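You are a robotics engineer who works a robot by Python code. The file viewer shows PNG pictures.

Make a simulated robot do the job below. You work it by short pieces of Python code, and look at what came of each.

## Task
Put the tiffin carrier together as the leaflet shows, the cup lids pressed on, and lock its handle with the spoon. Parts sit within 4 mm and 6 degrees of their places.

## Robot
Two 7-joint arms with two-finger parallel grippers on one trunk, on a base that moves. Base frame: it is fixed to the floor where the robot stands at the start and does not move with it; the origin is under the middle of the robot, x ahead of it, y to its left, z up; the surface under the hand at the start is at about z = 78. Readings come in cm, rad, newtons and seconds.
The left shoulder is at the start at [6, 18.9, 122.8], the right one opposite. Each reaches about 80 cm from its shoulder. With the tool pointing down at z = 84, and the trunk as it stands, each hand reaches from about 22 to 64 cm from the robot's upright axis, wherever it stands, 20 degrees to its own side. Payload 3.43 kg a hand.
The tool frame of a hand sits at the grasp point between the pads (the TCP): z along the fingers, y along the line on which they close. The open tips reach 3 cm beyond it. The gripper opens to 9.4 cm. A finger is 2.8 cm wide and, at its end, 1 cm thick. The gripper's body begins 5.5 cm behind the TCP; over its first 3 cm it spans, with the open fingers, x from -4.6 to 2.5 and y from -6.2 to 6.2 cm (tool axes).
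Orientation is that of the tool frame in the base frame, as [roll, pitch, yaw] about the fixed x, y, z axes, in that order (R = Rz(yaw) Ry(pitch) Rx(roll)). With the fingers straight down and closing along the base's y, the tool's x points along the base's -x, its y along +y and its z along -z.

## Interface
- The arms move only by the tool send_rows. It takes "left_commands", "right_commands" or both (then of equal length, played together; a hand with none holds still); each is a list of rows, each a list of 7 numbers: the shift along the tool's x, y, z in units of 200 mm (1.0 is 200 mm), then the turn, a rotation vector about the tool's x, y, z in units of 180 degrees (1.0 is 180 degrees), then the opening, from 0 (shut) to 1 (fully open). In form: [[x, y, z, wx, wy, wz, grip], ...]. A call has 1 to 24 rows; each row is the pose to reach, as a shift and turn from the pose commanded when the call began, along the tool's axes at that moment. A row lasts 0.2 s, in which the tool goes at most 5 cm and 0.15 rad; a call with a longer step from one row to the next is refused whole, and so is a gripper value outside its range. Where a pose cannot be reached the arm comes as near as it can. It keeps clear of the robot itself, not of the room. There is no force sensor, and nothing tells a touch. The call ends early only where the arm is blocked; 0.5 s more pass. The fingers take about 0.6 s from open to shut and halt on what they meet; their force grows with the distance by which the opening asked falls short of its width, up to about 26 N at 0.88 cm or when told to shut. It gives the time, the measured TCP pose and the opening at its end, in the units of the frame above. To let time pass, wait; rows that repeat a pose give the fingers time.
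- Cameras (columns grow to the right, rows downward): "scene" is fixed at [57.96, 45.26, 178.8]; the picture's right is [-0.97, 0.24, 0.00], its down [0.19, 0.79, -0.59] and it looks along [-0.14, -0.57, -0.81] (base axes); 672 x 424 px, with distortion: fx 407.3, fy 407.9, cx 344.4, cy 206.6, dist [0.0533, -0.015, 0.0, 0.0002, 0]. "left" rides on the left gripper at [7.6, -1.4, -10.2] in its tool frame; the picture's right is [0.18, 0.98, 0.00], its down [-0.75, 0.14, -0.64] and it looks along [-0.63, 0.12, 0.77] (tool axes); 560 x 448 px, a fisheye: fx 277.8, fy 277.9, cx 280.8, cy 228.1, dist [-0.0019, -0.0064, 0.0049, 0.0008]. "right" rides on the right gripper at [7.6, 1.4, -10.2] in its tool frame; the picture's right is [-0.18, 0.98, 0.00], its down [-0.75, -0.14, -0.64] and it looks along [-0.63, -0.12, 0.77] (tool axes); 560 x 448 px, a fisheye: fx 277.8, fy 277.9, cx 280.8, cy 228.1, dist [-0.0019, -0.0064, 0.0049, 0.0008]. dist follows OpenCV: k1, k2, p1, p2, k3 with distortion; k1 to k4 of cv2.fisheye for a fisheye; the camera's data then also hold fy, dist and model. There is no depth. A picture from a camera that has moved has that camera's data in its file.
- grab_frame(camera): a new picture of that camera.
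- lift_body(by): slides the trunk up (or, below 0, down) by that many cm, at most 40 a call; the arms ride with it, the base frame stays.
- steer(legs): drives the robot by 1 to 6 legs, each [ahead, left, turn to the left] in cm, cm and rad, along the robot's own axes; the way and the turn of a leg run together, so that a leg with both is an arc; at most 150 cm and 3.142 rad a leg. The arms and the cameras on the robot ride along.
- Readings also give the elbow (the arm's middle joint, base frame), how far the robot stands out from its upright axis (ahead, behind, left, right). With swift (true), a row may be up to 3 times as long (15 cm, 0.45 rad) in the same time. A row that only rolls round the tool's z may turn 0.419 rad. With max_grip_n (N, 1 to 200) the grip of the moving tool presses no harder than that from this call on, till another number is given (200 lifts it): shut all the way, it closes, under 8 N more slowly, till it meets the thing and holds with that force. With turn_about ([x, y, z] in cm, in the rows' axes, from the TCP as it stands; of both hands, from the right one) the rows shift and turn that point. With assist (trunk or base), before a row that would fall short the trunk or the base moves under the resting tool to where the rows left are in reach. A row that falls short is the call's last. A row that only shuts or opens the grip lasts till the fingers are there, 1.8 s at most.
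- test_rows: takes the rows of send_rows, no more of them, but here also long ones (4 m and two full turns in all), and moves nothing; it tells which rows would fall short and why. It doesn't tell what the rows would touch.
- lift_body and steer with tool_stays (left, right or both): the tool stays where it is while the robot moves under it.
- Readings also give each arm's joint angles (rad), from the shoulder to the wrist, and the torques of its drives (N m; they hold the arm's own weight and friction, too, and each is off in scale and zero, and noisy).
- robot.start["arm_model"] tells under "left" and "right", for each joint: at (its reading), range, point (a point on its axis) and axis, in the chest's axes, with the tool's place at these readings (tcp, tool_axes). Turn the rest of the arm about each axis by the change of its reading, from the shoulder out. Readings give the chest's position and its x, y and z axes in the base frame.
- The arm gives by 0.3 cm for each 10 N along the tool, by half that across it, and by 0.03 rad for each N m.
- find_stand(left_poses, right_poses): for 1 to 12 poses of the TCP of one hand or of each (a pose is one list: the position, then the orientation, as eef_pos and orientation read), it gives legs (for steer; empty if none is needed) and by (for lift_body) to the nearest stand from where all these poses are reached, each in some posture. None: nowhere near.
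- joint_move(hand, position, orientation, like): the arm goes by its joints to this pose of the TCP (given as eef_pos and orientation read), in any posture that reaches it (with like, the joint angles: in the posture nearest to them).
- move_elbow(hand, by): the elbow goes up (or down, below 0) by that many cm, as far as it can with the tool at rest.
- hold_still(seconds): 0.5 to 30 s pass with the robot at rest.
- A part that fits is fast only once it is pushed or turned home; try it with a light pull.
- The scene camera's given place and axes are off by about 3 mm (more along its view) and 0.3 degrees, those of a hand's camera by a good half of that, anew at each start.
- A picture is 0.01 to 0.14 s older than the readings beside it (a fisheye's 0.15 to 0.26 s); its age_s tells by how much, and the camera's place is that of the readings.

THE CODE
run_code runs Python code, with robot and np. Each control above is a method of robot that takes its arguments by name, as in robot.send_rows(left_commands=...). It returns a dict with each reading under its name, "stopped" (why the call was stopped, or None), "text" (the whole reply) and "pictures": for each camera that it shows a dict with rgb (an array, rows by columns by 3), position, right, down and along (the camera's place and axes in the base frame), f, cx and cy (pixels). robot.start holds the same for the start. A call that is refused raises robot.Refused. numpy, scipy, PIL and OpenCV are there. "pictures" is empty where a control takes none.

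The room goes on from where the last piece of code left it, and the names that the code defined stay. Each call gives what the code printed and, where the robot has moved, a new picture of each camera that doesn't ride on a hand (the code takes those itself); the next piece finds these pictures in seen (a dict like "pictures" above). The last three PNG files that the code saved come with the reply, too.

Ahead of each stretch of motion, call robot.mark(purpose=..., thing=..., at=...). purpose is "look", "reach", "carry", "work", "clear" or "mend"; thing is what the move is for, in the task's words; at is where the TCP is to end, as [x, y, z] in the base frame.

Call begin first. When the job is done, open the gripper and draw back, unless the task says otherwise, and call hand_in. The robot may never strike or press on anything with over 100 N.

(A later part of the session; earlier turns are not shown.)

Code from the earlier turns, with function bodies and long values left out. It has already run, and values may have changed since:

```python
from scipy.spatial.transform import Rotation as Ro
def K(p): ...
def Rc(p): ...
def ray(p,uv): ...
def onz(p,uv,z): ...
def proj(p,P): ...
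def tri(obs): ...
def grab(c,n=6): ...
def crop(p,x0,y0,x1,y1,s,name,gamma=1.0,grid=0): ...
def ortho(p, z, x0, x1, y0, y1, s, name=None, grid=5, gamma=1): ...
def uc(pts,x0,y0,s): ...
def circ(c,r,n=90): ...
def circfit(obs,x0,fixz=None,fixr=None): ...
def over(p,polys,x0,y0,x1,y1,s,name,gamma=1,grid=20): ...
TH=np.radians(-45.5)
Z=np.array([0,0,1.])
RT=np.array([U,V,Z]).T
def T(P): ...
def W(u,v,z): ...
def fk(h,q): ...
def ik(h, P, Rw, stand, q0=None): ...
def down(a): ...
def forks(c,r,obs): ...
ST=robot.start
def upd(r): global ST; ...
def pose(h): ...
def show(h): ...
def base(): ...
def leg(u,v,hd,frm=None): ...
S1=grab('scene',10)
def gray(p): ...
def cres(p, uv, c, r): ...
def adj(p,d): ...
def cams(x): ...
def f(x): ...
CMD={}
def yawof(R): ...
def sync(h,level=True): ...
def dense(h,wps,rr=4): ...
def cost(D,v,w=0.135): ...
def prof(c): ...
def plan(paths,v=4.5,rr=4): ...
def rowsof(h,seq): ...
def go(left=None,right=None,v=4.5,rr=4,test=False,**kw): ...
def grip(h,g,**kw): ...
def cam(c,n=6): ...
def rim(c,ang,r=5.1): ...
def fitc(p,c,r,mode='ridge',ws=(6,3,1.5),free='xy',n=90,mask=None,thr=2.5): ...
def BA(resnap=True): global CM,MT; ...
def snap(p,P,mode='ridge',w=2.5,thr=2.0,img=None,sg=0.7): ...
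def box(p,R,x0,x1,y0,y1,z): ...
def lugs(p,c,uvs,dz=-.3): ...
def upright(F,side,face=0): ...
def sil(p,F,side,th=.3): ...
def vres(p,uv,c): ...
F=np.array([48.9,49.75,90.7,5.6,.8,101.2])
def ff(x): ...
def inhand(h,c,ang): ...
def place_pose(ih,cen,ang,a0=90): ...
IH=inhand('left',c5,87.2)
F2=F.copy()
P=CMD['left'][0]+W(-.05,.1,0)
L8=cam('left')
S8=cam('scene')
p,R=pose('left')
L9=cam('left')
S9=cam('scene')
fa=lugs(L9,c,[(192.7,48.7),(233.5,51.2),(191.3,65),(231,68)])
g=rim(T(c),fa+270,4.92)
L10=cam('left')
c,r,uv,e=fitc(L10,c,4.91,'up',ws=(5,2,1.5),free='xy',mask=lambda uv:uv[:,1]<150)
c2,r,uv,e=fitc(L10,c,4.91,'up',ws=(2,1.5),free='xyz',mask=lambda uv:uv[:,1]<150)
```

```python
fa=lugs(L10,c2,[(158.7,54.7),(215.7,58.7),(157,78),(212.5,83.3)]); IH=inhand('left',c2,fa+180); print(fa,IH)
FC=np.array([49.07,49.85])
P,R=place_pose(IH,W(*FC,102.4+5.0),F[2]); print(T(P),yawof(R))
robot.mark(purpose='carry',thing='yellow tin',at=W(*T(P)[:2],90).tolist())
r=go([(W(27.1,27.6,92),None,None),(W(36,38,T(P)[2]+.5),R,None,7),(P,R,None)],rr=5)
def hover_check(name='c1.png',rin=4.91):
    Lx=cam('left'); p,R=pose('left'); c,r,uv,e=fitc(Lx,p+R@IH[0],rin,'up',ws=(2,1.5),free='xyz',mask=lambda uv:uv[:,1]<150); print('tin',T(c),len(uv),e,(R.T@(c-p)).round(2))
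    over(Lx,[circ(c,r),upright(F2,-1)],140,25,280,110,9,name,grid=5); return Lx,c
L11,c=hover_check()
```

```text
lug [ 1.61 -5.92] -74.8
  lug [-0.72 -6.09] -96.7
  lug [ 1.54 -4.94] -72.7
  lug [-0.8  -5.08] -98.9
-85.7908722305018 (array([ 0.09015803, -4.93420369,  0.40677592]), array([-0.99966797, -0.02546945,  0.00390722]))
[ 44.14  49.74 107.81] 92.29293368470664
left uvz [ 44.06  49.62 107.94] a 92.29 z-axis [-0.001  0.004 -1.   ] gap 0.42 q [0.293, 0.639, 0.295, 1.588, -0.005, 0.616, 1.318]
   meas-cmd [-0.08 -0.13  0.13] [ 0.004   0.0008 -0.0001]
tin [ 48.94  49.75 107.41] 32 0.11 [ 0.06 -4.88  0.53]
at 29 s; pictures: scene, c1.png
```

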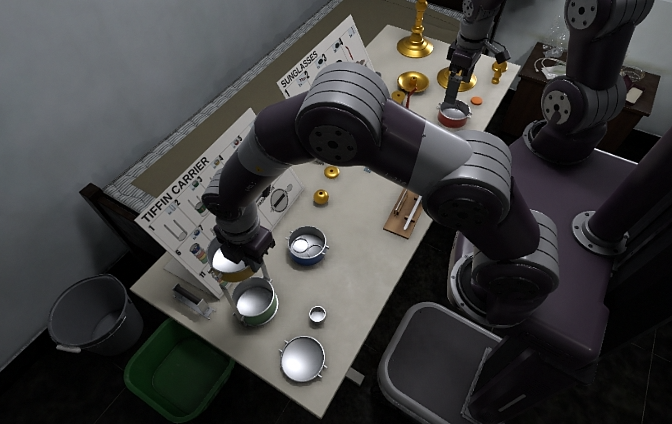

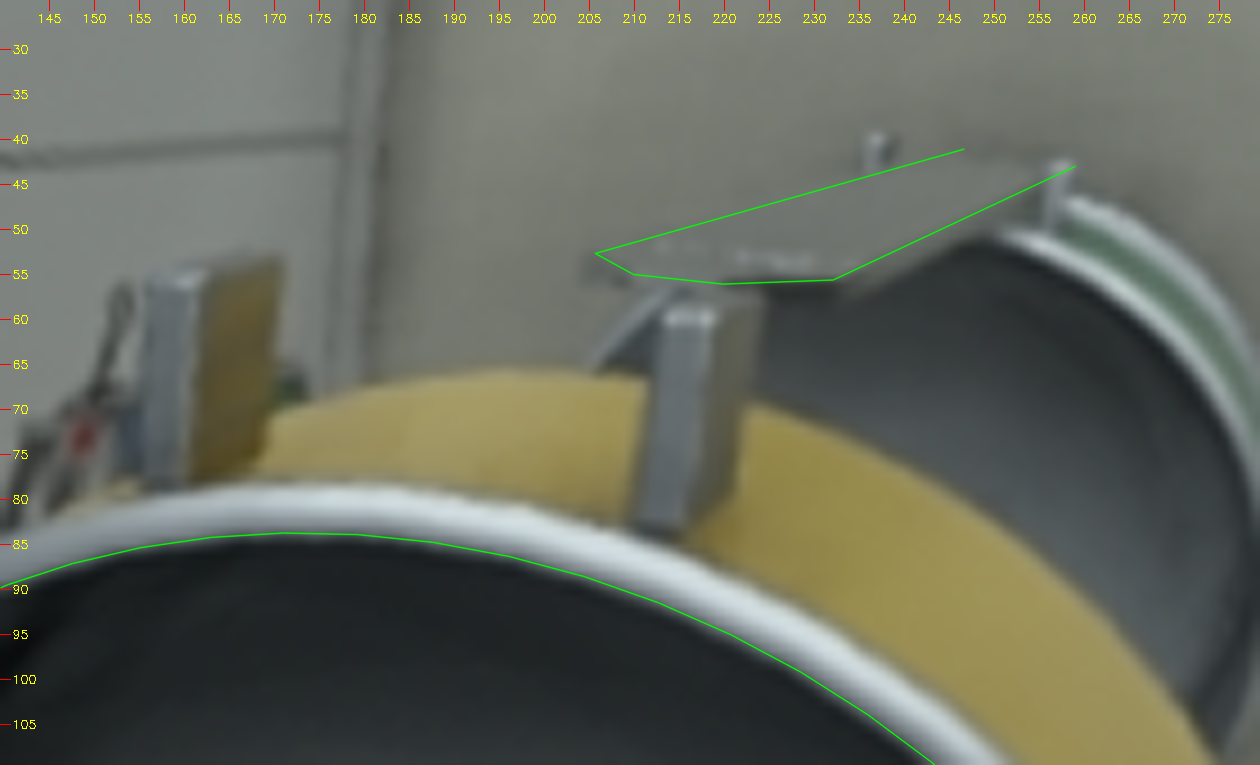

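```python
P=CMD['left'][0]+W(.08,.06,0); P1=P.copy(); P1[2]=99; P[2]=89.95
r=go([(P1,None,None,0),(P,None,None)],v=2.4)
print(ST['left_joint torques'])
L12=cam('left');S12=cam('scene')
over(L12,[],70,30,320,280,4,'c1.png',grid=10)
over(S12,[upright(F,-1),upright(F,1),circ(W(49,49.75,78.15),5.43)],200,230,300,335,9,'c2.png')
```

```text
left uvz [44.31 49.74 89.95] a 92.29 z-axis [-0.001  0.004 -1.   ] gap 0.43 q [0.291, 1.084, 0.382, 1.312, -0.009, 0.36, 1.323]
   meas-cmd [ 0.1  -0.06  0.  ] [ 0.004   0.0008 -0.0001]
[0.19, -16.3, -8.93, -2.59, 0.02, 0.03, -0.03]
at 31 s; pictures: scene, c1.png, c2.png
```

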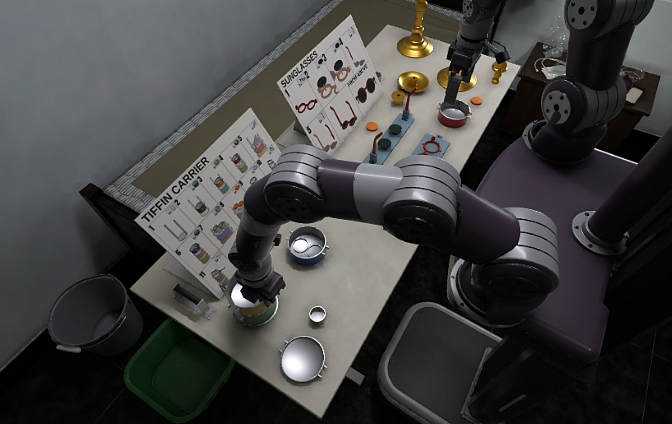

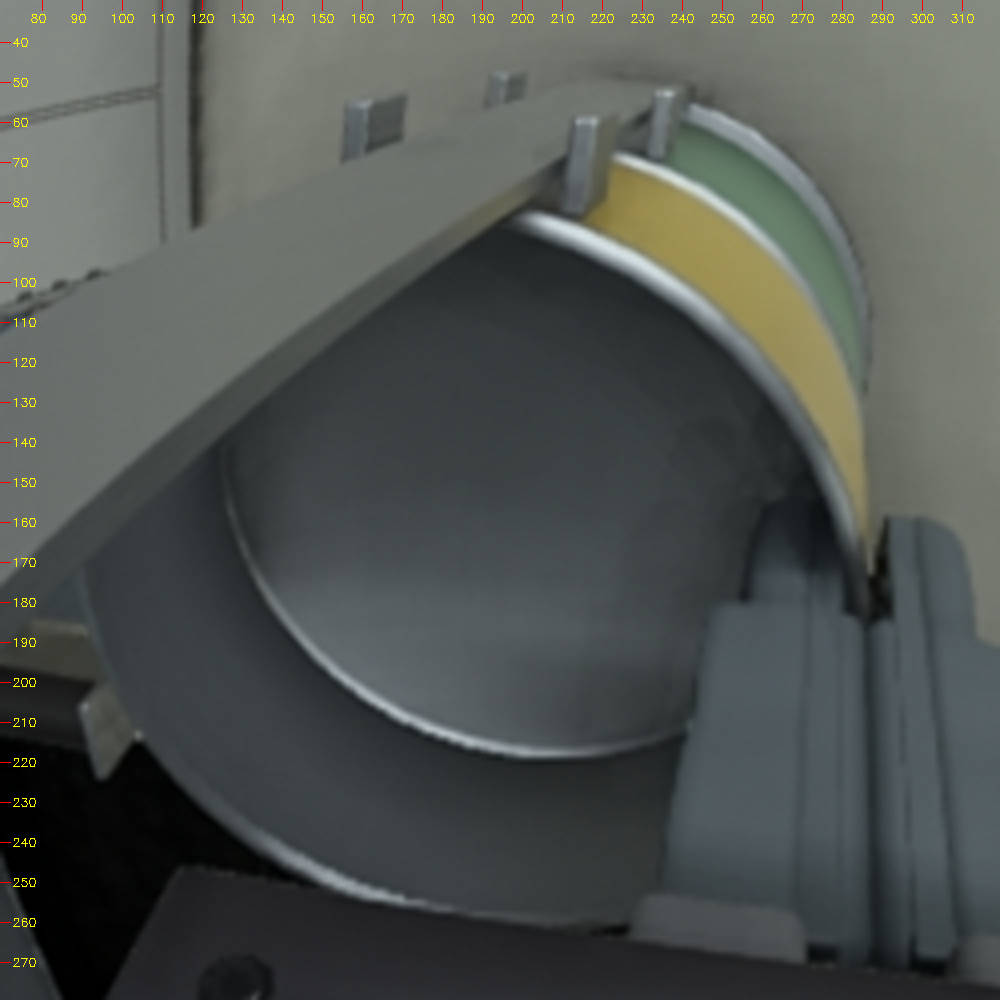

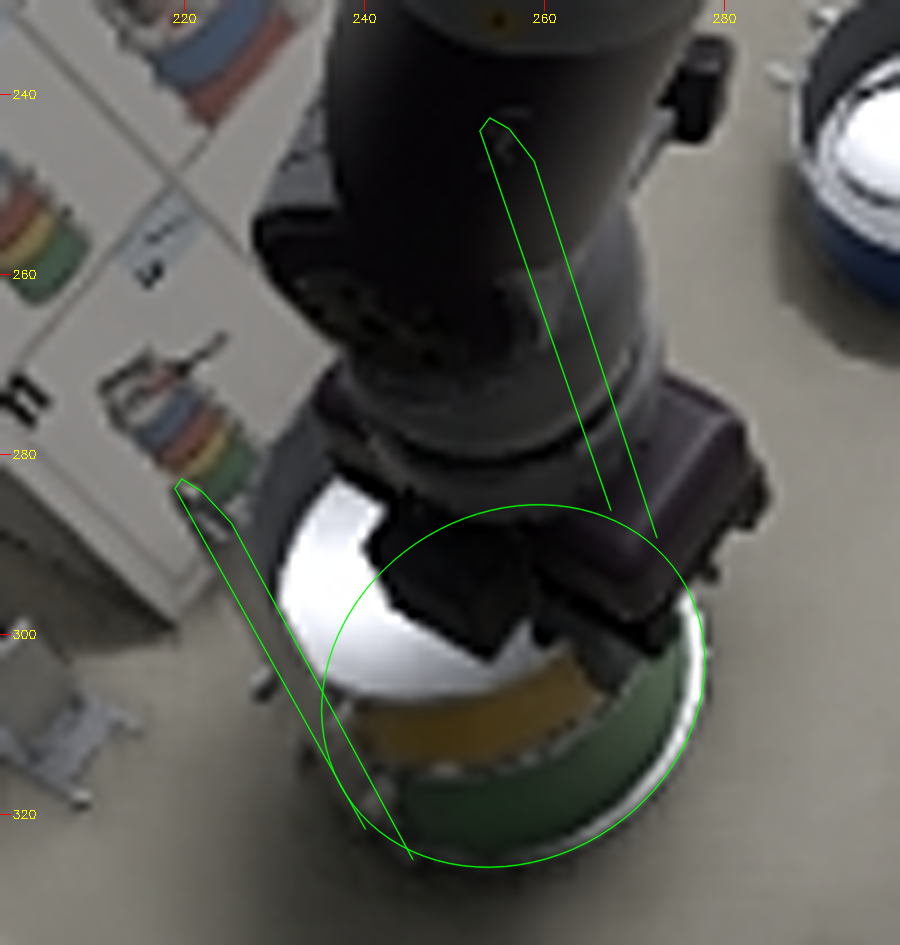

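```python
robot.mark(purpose='clear',thing='yellow tin',at=W(37,47,100).tolist())
grip('left',.3)
L13=cam('left')
p,R=pose('left'); c,r,uv,e=fitc(L13,p+R@IH[0]+Z*-.1,4.91,'up',ws=(2,1.5),free='xy',mask=lambda uv:uv[:,0]>205); print(T(c),e)
over(L13,[],70,30,320,280,4,'c1.png',grid=10)
R13=cam('right');S13=cam('scene')
crop(R13,0,100,320,320,4,'c2.png',grid=20)
crop(S13,340,0,530,180,6,'c3.png',grid=10)
```

```text
left uvz [44.28 49.77 89.97] a 92.29 z-axis [-0.003  0.004 -1.   ] gap 2.8 q [0.293, 1.084, 0.382, 1.312, -0.01, 0.361, 1.323]
[49.12 49.79 89.45] 0.32
at 32 s; pictures: scene, c1.png, c2.png, c3.png
```

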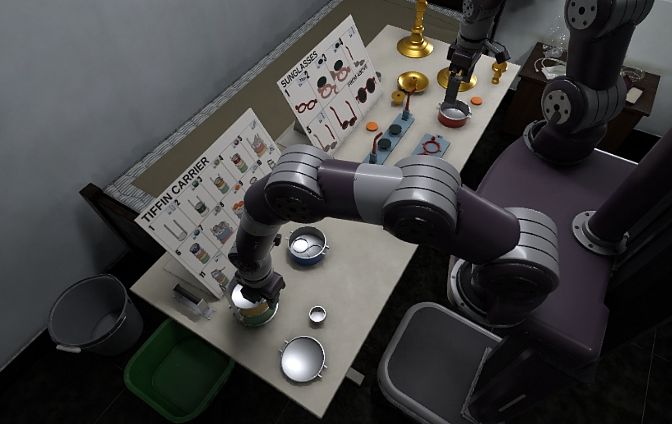

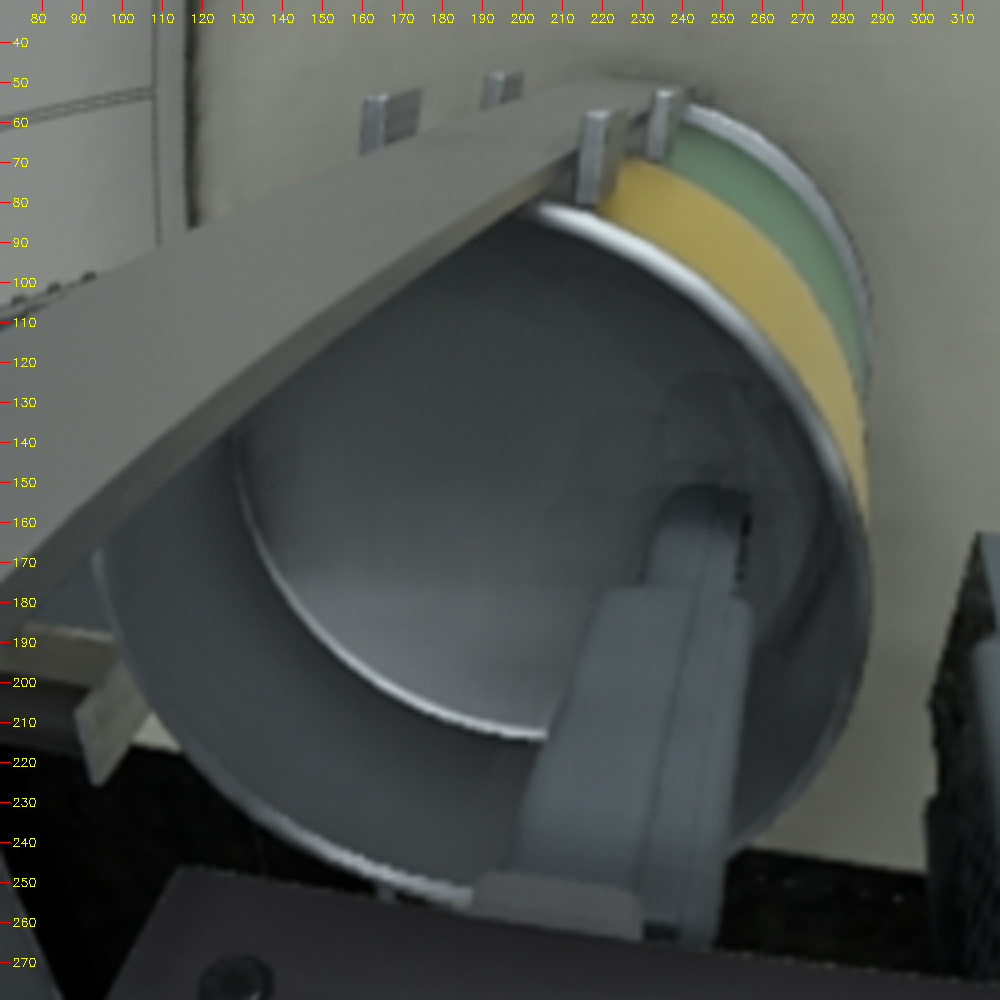

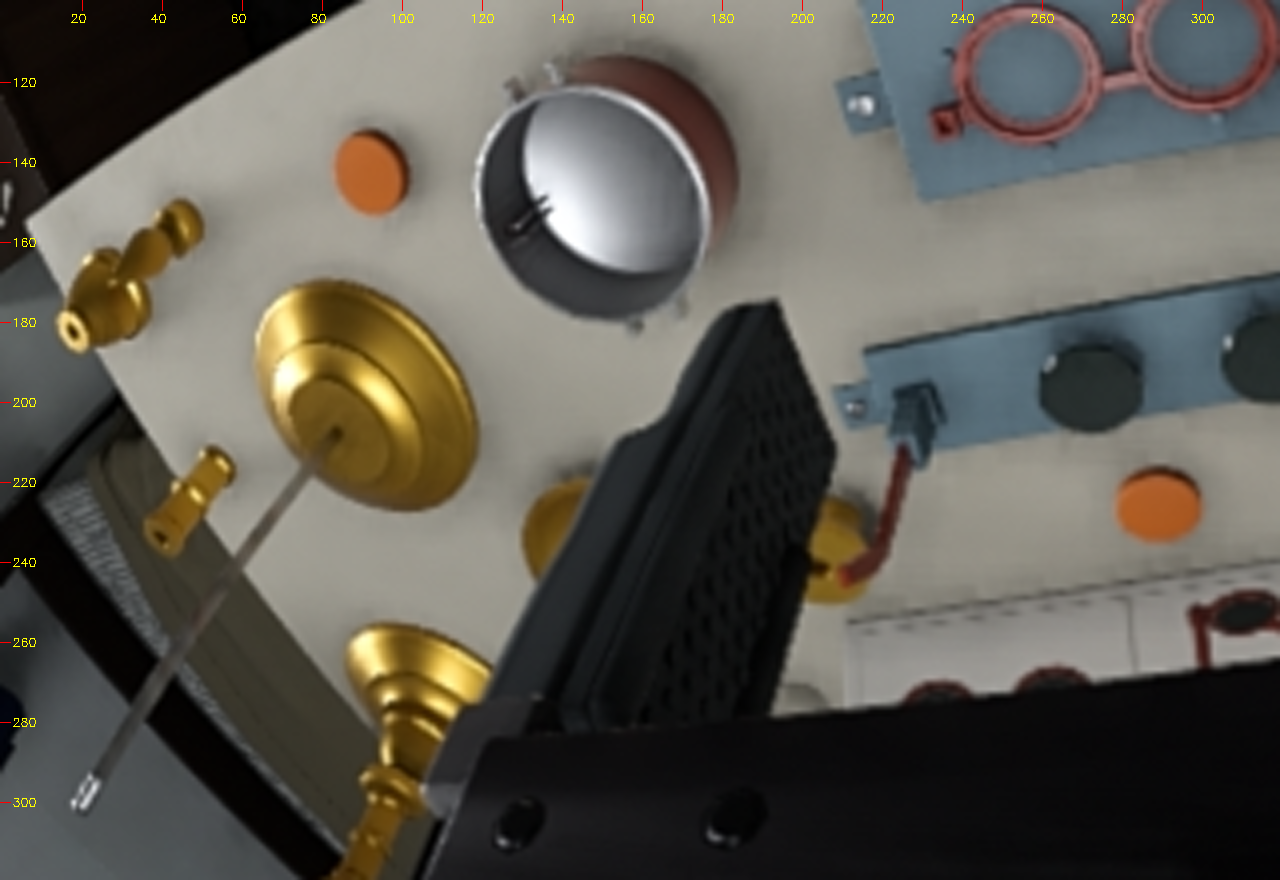

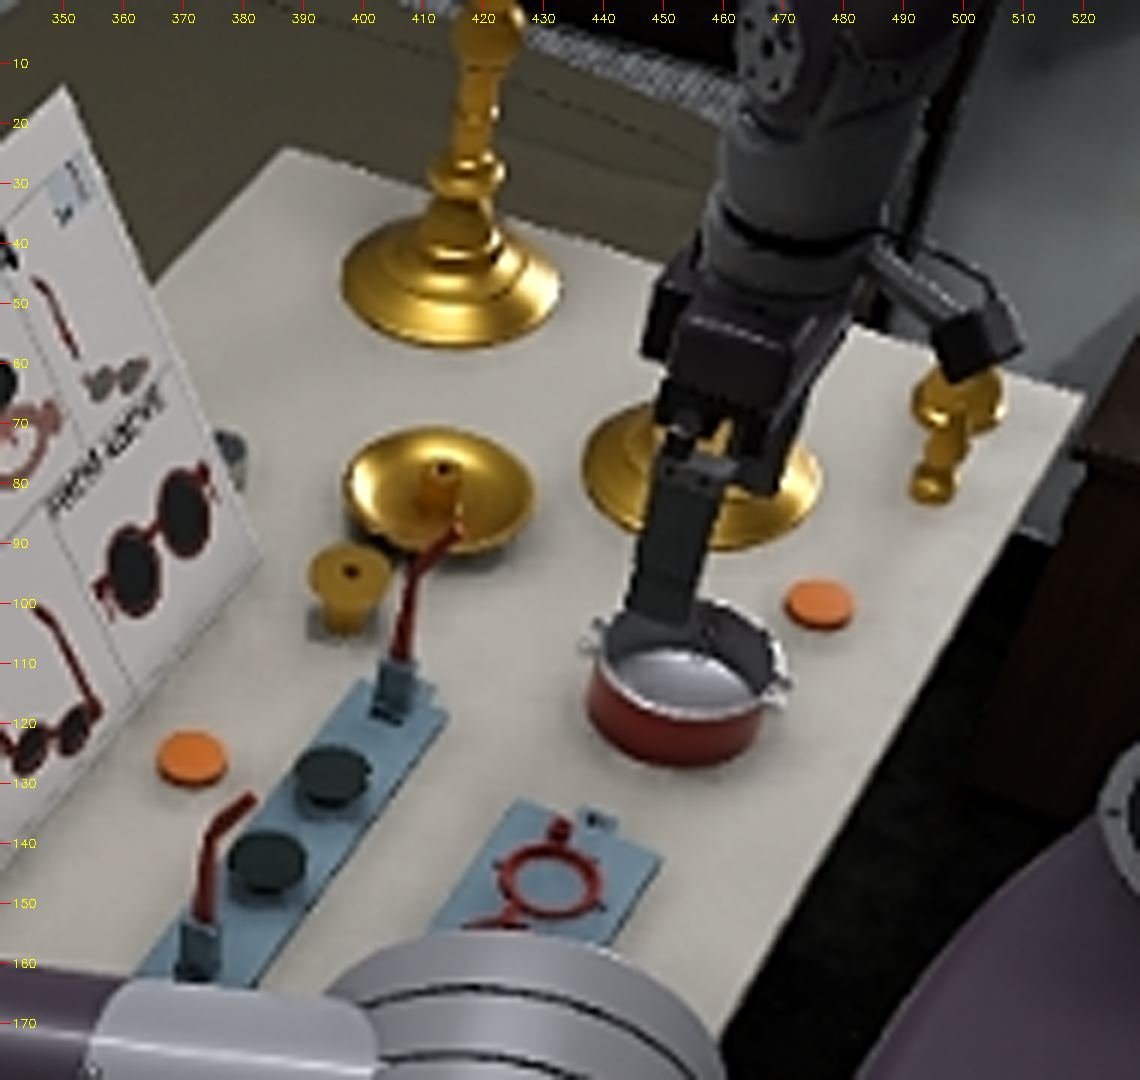

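```python
r_=lambda q:uc([q],0,100,4)[0]; s_=lambda q:uc([q],340,0,6)[0]
def vert(p,base,uv):
    zs=np.arange(78,135,.1); u=proj(p,[[base[0],base[1],z] for z in zs]); i=np.linalg.norm(u-uv,axis=1).argmin(); return round(zs[i],1)
S0c=CM['S0'];R1c=CM['R1']
X,e=tri([(R13,r_((337,432))),(S0c,(457.5,72))]); print('rod foot',T(X),e,'top',vert(R13,X,r_((82,805))))
X=onz(S13,s_((452,283)),78.5); print('stick',T(X),vert(R1c,X,(21,357)))
print('dish',T(onz(S13,s_((440,488)),81)), 'small',tri([(S13,s_((352,572))),(R13,r_((818,567)))])[0]@RT)
X,e=tri([(R13,r_((848,578))),(S13,s_((458,532)))]); print('temple1 top',T(X),e)
X,e=tri([(R1c,(204,233.5)),(S13,s_((250,800)))]); print('temple2 top',T(X),e)
print('lidA',T(tri([(R13,r_((1158,507))),(S13,s_((192,755)))])[0]),'lidB',T(tri([(R13,r_((369,174))),(S13,s_((819,600)))])[0]))
print('cup2 bottom edge R',T(onz(R13,r_((798,685)),78)),'S rim right',T(onz(S13,s_((247,450)),81)),'S rim top',T(onz(S13,s_((225,432)),81)),'S bottom',T(onz(S13,s_((243,492)),78)))
B1=onz(S13,s_((262,558)),78); print('leaf corner',T(B1), T(onz(R13,r_((847,620)),78)))
X,e=tri([(S0c,(276.5,82)),(CM['L1'],(39,310.5))]); print('leaf top left',T(X),e)
print('leaf top right',T(onz(S13,s_((64,85)),X[2])))
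X,e=tri([(S0c,(134.5,220.5)),(R1c,(535,319.5))]); print('tiffin leaf top left',T(X),e)
cr,r,uv,e=fitc(R13,W(34.4,-41.5,82.9),4.91,'up',free='xyz'); print('red',T(cr),e)
cr,r,uv,e=fitc(R13,W(34.4,-41.5,82.9),4.91,'up',free='xy'); print('red',T(cr),e)
lugs(R13,cr,[r_(q) for q in [(510,85),(551,67),(636,328),(682,308)]])
print('table right end',T(onz(S13,[s_((1085,395)),s_((285,148))],78)))
crop(S13,400,150,520,260,8,'c1.png',gamma=.45,grid=10)
crop(R13,0,0,560,150,2,'c2.png',gamma=.4,grid=40)
```

```text
rod foot [ 41.57 -63.51  81.7 ] [0.12, 0.12] top 105.8
stick [ 64.63 -74.7   78.5 ] 110.4
dish [ 54.12 -50.86  81.  ] small [ 54.66833299 -39.74369304  81.82900534]
temple1 top [ 45.93 -32.65  93.09] [0.01, 0.01]
temple2 top [45.52 -8.45 93.24] [0.0, 0.0]
lidA [ 56.28 -23.33  79.07] lidB [ 30.03 -54.37  80.08]
cup2 bottom edge R [ 66.67 -46.66  78.  ] S rim right [ 66.34 -47.8   81.  ] S rim top [ 68.44 -48.67  81.  ] S bottom [ 66.24 -47.56  78.  ]
leaf corner [ 62.02 -42.43  78.  ] [ 61.9  -41.64  78.  ]
leaf top left [7.6270e+01 5.0000e-02 1.0432e+02] [0.05, 0.05]
leaf top right [ 77.07 -42.13 104.32]
tiffin leaf top left [ 73.06  54.57 104.46] [0.03, 0.03]
red [ 34.05 -42.08  83.24] 0.1
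red [ 34.13 -42.28  82.9 ] 0.22
  lug [-5.86 -1.27] -167.8
  lug [-5.95  0.77] 172.6
  lug [ 5.69 -0.3 ] -3.0
  lug [5.3  2.16] 22.2
table right end [[ 23.22 -85.75  78.  ]
 [ 82.99 -84.2   78.  ]]
at 32 s; pictures: c1.png, c2.png
```

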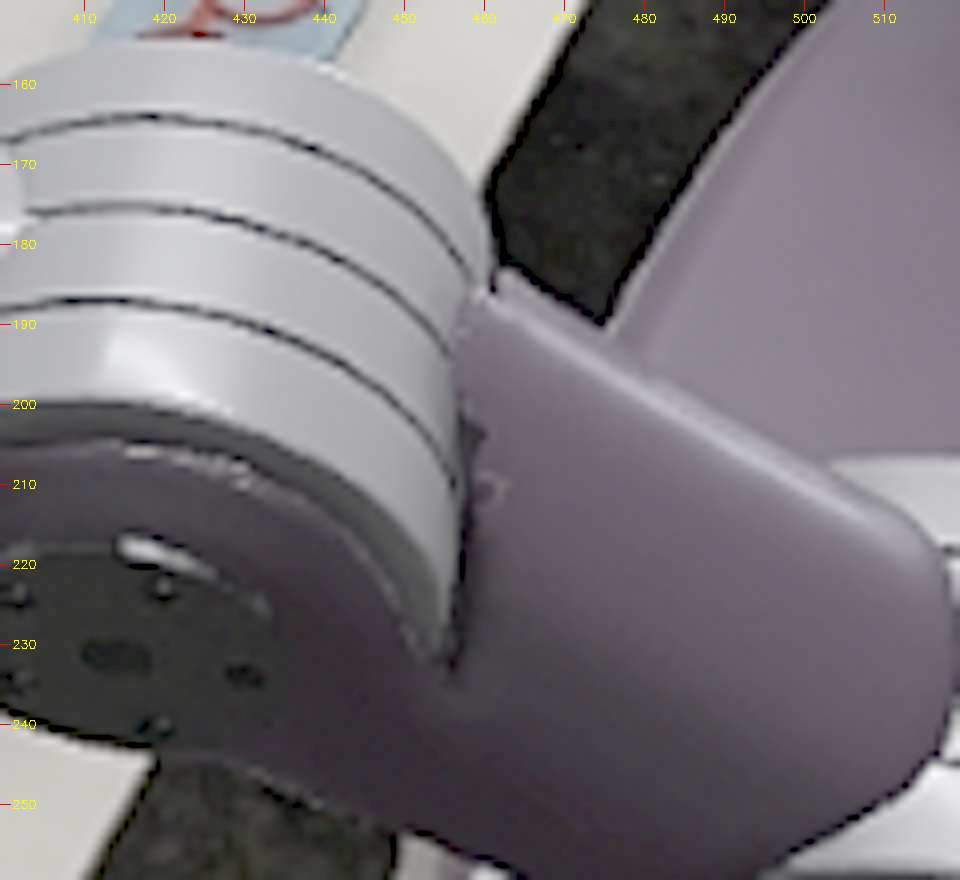

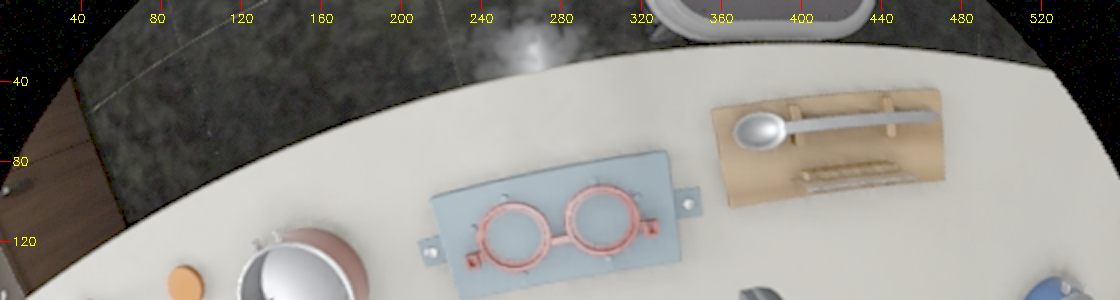

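```python
print('right foot',T(onz(S1,(457,202),2)))
st=(12,-28,0,128.7)
print([ik(h,W(*p),down(a),st) for h,p,a in [('right',(68.6,-48,82.5),-62),('right',(68.6,-48,92),-62),('left',(31.5,-38,83.3),32),('left',(34,-28,99),25)]])
Lp=[(CMD['left'][0]+Z*7,None,None,2.5),(W(35,47,99),down(85),None,6),(W(20,22,99),down(25),None)]
sync('right',False)
Rp=[(W(42,-2,110),down(0),.62)]
go(Lp,Rp,test=True)
```

```text
right foot [ 25.36 -70.27   2.  ]
[(array([ 0.02,  1.87, -0.39,  1.  , -0.  ,  0.67,  1.06]), 0.0), (array([ 0.02,  1.57, -0.42,  1.35, -0.  ,  0.64,  1.06]), 0.0), (array([-1.13,  1.02,  0.72,  1.4 , -0.26, -0.01,  1.94]), 0.0), (array([-0.86,  0.35,  0.82,  1.97, -0.34, -0.  ,  1.64]), 0.0)]
13 left hand would fall short: row 12, 13 (row 12: the arm would meet the robot's body; short by 1.5 cm and 0.052 rad; the last pose is in reach with the trunk moved by 5.0 cm; with assist the robot looks for a place from which the rows are in reach)
at 32 s; pictures: scene
```

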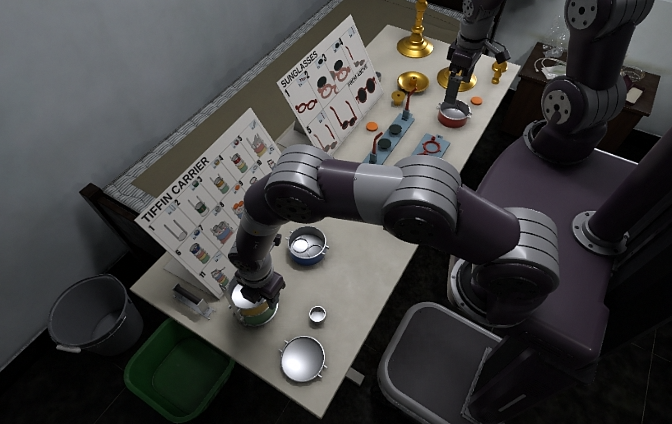

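```python
Lp=[(CMD['left'][0]+Z*7,None,None,2.5),(W(35,47,99),down(85),None,6),(W(28,20,99),down(30),None)]
go(Lp,Rp,test=True)
robot.mark(purpose='clear',thing='yellow tin',at=W(28,20,99).tolist())
r=go(Lp,Rp)
def drive(legs_to):
    old={h:pose(h) for h in CMD}; frm=None; L=[]
    for t in legs_to:
        L.append(leg(*t,frm=frm)); w=W(t[0],t[1],0); frm=(w[0],w[1],TH+np.radians(t[2]))
    r=upd(robot.steer(legs=L)); base()
    for h in CMD:
        p,R=pose(h); dy=np.radians(yawof(R)-yawof(old[h][1])); Rz=Ro.from_euler('z',dy).as_matrix()
        CMD[h]=[p-Rz@(old[h][0]-CMD[h][0]),Rz@CMD[h][1]]; show(h)
    return r
if not r['stopped']:
    robot.mark(purpose='reach',thing='red tin',at=W(31.5,-38,83.4).tolist())
    drive([(4,-15,0)])
    L14=cam('left');R14=cam('right')
    crop(L14,0,0,560,330,2,'c1.png',grid=40);crop(R14,0,0,560,330,2,'c2.png',grid=40)
    S14=cam('scene');over(S14,[upright(F,-1),upright(F,1),circ(W(F[0],F[1],89.15),4.91)],200,230,300,335,9,'c3.png')
```

```text
12 every row is in reach
left uvz [28.04 19.95 99.14] a 29.65 z-axis [-0.002  0.002 -1.   ] gap 2.8 q [-0.602, 0.538, 0.595, 1.904, -0.016, 0.106, 1.133]
   meas-cmd [ 0.04 -0.05  0.14] [ 0.0018  0.0022 -0.0061]
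right uvz [ 41.85  -2.16 110.04] a 0.2 z-axis [ 0.004 -0.005 -1.   ] gap 5.81 q [0.037, 0.447, 0.387, 1.735, -0.01, 0.567, -0.03]
   meas-cmd [-0.15 -0.16  0.04] [-0.0046 -0.004   0.0035]
base [  4.26 -15.01] -0.34 chest [  4.3  -14.99 129.06]
left uvz [ 35.16 -13.33  99.11] a 29.19 z-axis [-0.004  0.007 -1.   ] gap 2.8 q [-0.602, 0.541, 0.593, 1.902, -0.016, 0.106, 1.133]
right uvz [ 48.78 -35.58 110.04] a -0.14 z-axis [ 0.003 -0.002 -1.   ] gap 5.81 q [0.037, 0.447, 0.387, 1.735, -0.009, 0.567, -0.03]
at 38 s; pictures: scene, c1.png, c2.png, c3.png
```

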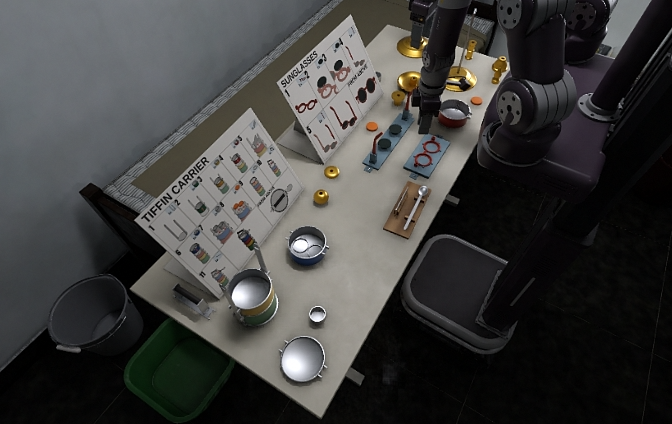

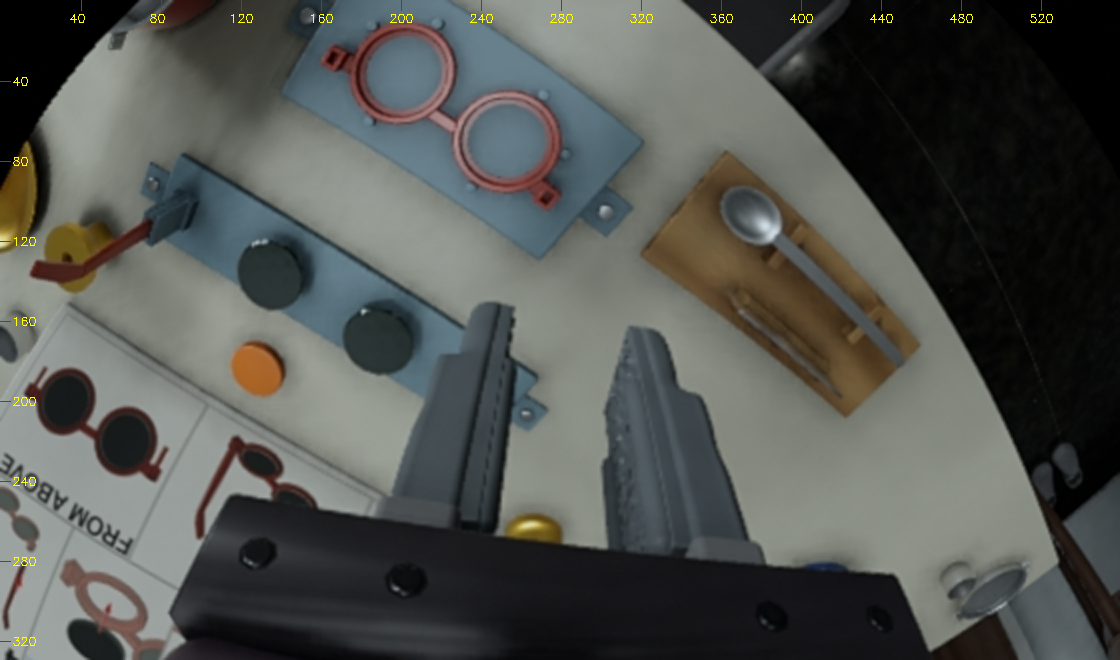

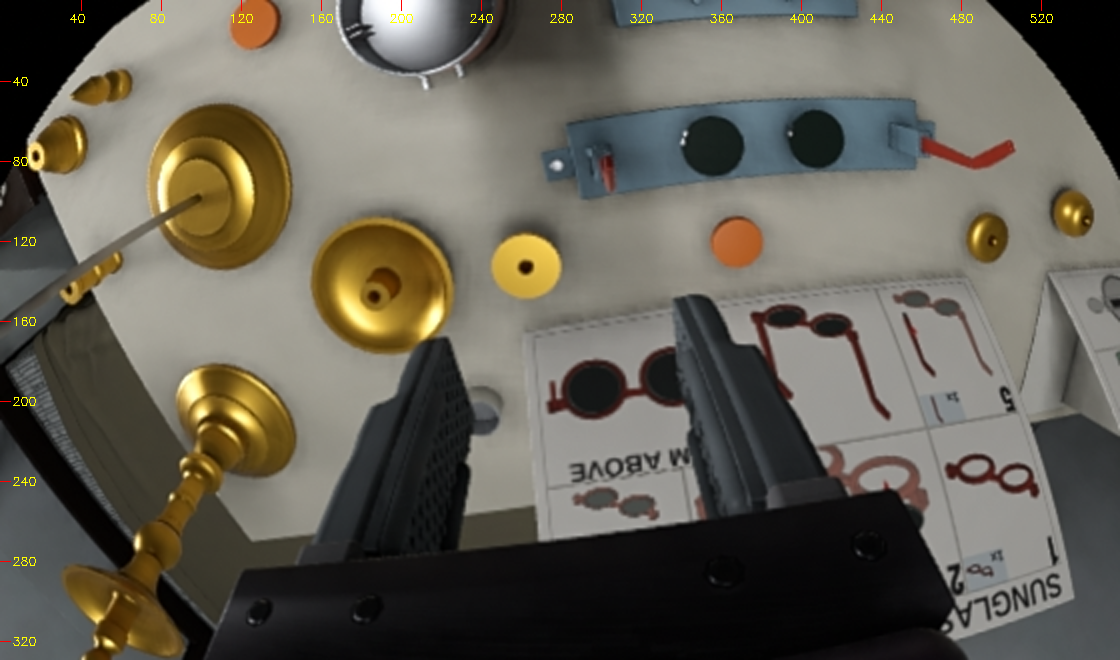

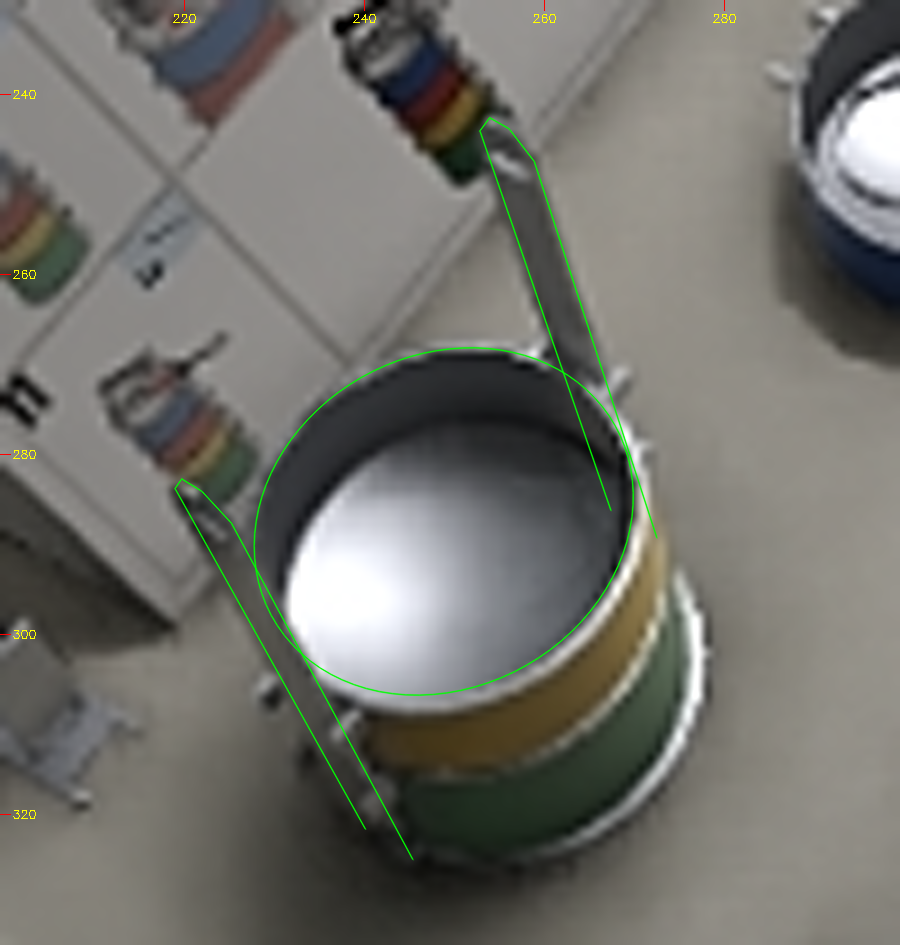

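```python
g=rim((34.1,-42.2),122,4.92)
Lp=[(W(32,-33,95),down(32),None,7),(W(*g,88.8),down(32),None)]
go(Lp,test=True)
r=go(Lp)
L15=cam('left')
c,r,uv,e=fitc(L15,W(34.1,-42.2,82.9),4.91,'up',ws=(6,3,1.5),free='xy',mask=lambda uv:uv[:,1]<135); print(T(c),len(uv),e)
over(L15,[circ(c,r)],110,20,350,230,5,'c1.png',grid=10,gamma=.8)
crop(R14,215,150,295,280,9,'c2.png',grid=10)
```

```text
8 every row is in reach
left uvz [ 31.36 -37.76  88.9 ] a 31.54 z-axis [-0.001  0.005 -1.   ] gap 2.8 q [-1.1, 1.216, 0.319, 1.108, -0.005, 0.499, 1.66]
   meas-cmd [-0.13  0.27  0.1 ] [ 0.005   0.0007 -0.008 ]
[ 34.11 -42.47  82.9 ] 40 0.1
at 40 s; pictures: scene, c1.png, c2.png
```

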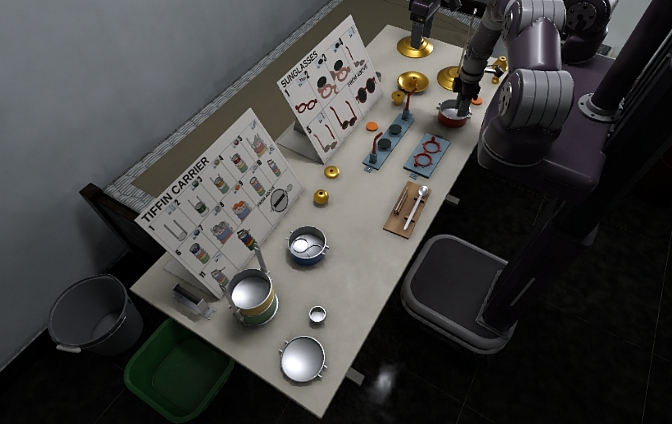

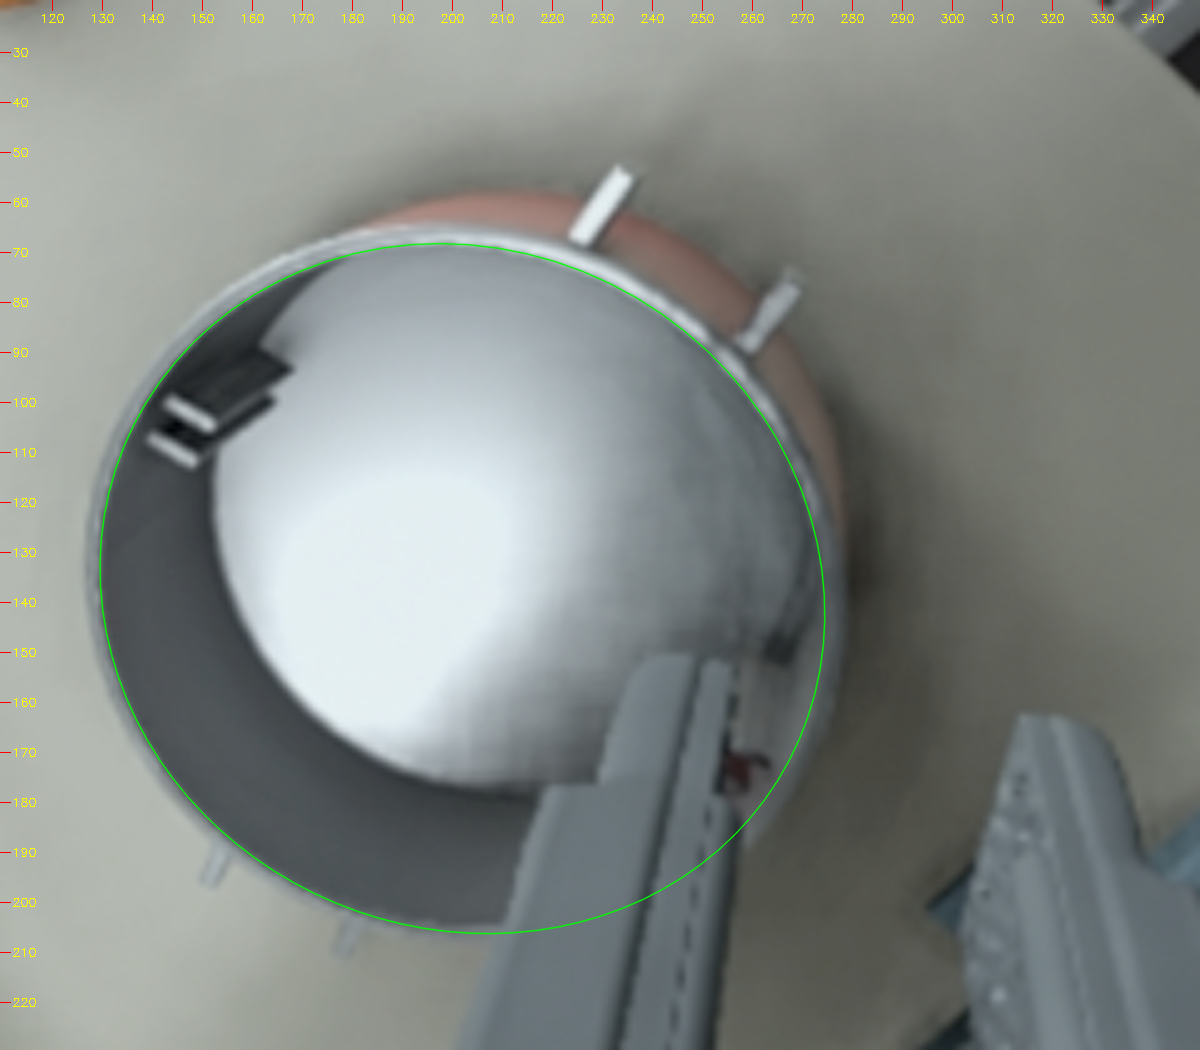

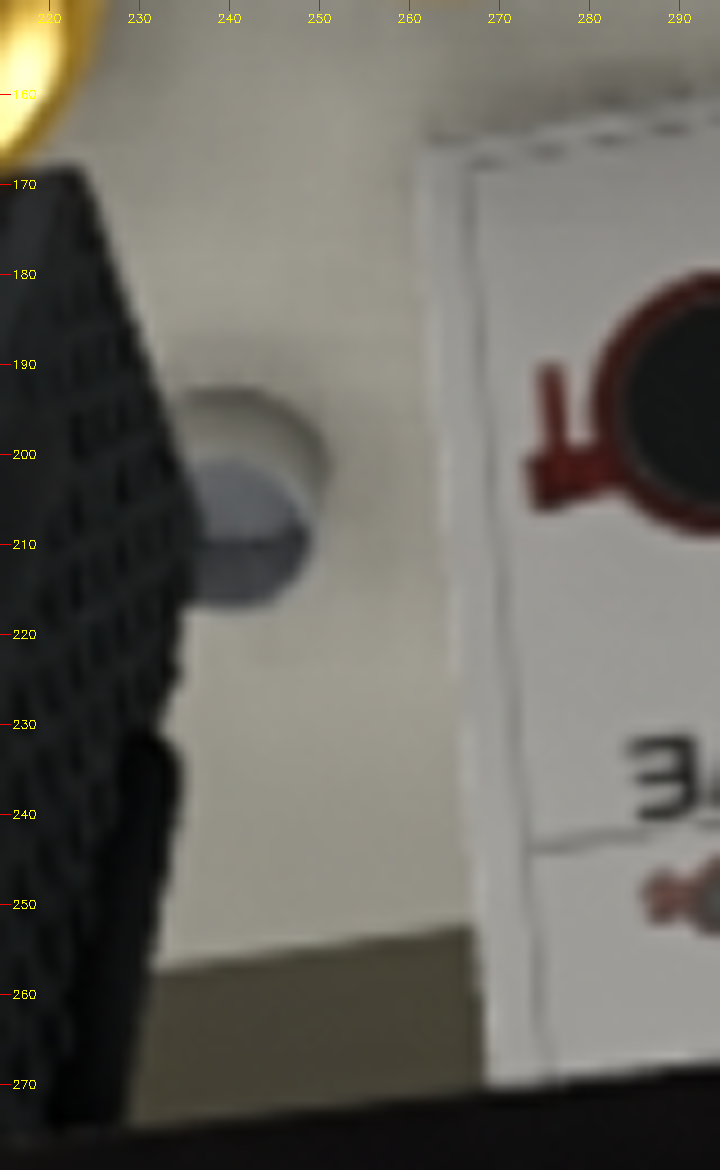

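```python
fa=lugs(L15,c,[(234.5,54),(268.5,77),(225,67.5),(258,89)]); 
fb=lugs(L15,c,[(151,196.5),(177.5,210.5)]); print(fa,fb)
for z in (-.7,-1.0,-1.3): print(z); lugs(L15,c,[(143,99),(152.3,104.5),(139.5,106.7),(149,112.5)],dz=z)
lugs(L15,c,[(167.8,93.3),(164.3,100)],dz=-4.6)
ph=(fa%360+fb+180)/2; print(ph)
g=rim(T(c),ph-58,4.92)
sync('left',False)
r=go([(W(*g,86.8),down(ph-148),None,1),(W(*g,83.3),None,None)],v=2.5)
if not r['stopped']: grip('left',0)
L16=cam('left')
c2,r,uv,e=fitc(L16,c,4.91,'up',ws=(6,3,1.5),free='xyz',mask=lambda uv:uv[:,1]<150); print(T(c2),r,len(uv),e)
over(L16,[circ(c2,r)],70,30,320,280,4,'c1.png',grid=10)
```

```text
lug [-5.9  -1.68] -164.1
  lug [-6.08  0.72] 173.2
  lug [-4.93 -1.59] -162.1
  lug [-5.12  0.74] 171.8
  lug [ 6.11 -0.66] -6.2
  lug [5.85 1.69] 16.1
4.697931080653184 4.974126740616876
-0.7
  lug [-0.05 -4.87] -90.6
  lug [-0.11 -4.1 ] -91.5
  lug [ 0.56 -4.81] -83.4
  lug [ 0.51 -4.01] -82.8
-1.0
  lug [ 0.1  -4.94] -88.8
  lug [ 0.04 -4.16] -89.4
  lug [ 0.72 -4.89] -81.6
  lug [ 0.67 -4.07] -80.7
-1.3
  lug [ 0.24 -5.02] -87.3
  lug [ 0.19 -4.22] -87.4
  lug [ 0.88 -4.97] -80.0
  lug [ 0.83 -4.13] -78.6
  lug [ 0.27 -4.31] -86.4
  lug [ 0.91 -4.25] -77.9
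94.83602891063504
left uvz [ 38.16 -39.82  83.34] a -52.68 z-axis [-0.007  0.001 -1.   ] gap 2.8 q [-0.997, 1.672, 0.084, 0.628, 0.007, 0.759, 0.075]
   meas-cmd [ 0.12 -0.3   0.04] [0.0012 0.0067 0.0084]
left uvz [ 38.16 -39.71  83.29] a -52.68 z-axis [-0.005  0.002 -1.   ] gap 0.37 q [-0.997, 1.662, 0.093, 0.637, 0.005, 0.75, 0.077]
[ 33.92 -42.71  82.96] 4.91 30 0.1
at 44 s; pictures: scene, c1.png
```

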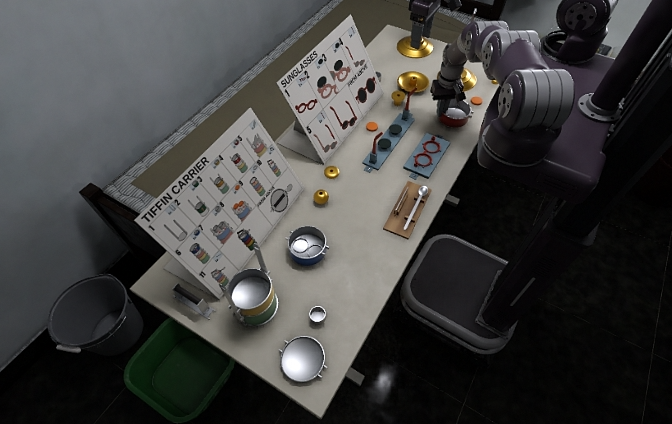

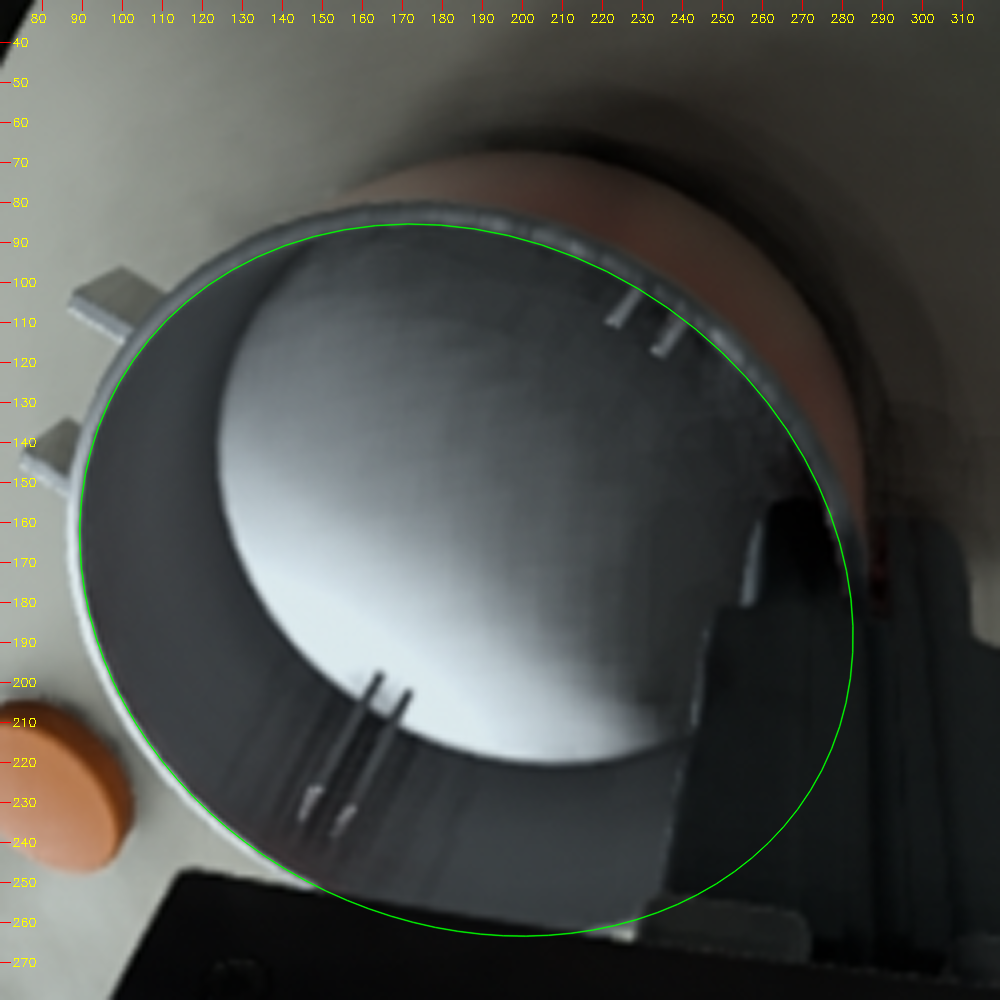

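```python
def axis_of(p,c,uvs,dz=-.3):
    d=np.array([T((onz(p,uv,c[2]+dz)-c)*10)[:2]/10 for uv in uvs]); m=(d/np.linalg.norm(d,axis=1)[:,None]).mean(0); print(d.round(2).tolist())
    return np.degrees(np.arctan2(m[1],m[0]))
ph=axis_of(L16,c2,[(86.5,105.5),(74.5,145),(101,115),(86.5,153)])%360; print('fork',ph)
g=rim(T(c2),ph-58,4.92); print(g,ph-148)
assert 175<ph<195
robot.mark(purpose='mend',thing='red tin',at=W(*g,83.3).tolist())
grip('left',.3)
sync('left',False); p0=T(CMD['left'][0])
r=go([(W(p0[0],p0[1],88),down(-50),None,1),(W(*rim(T(c2),ph-103,4.6),88),down(ph-193),None,3),(W(*g,88),down(ph-148),None,1),(W(*g,83.3),None,None)],v=3)
L16b=cam('left')
c3,r_,uv,e=fitc(L16b,c2,4.91,'up',ws=(6,3,1.5),free='xyz',mask=lambda uv:uv[:,1]<150); print(T(c3),len(uv),e)
over(L16b,[circ(c3,4.91)],70,30,350,280,4,'c1.png',grid=10)
```

```text
[[-6.12, 0.23], [-5.76, -2.1], [-5.19, 0.35], [-4.92, -1.99]]
fork 189.01682607967237
[ 30.69109927 -38.99777694] 41.01682607967237
left uvz [ 38.19 -39.7   83.28] a -52.68 z-axis [-0.003 -0.005 -1.   ] gap 2.88 q [-0.997, 1.653, 0.101, 0.648, 0.005, 0.735, 0.075]
left uvz [ 30.6  -38.7   83.11] a 40.6 z-axis [ 0.001  0.006 -1.   ] gap 2.88 q [-1.124, 1.422, 0.297, 0.906, -0.01, 0.518, 1.847]
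   meas-cmd [-0.1   0.29 -0.19] [ 0.006  -0.0014 -0.0073]
[ 33.88 -42.89  82.63] 31 0.1
at 48 s; pictures: scene, c1.png
```

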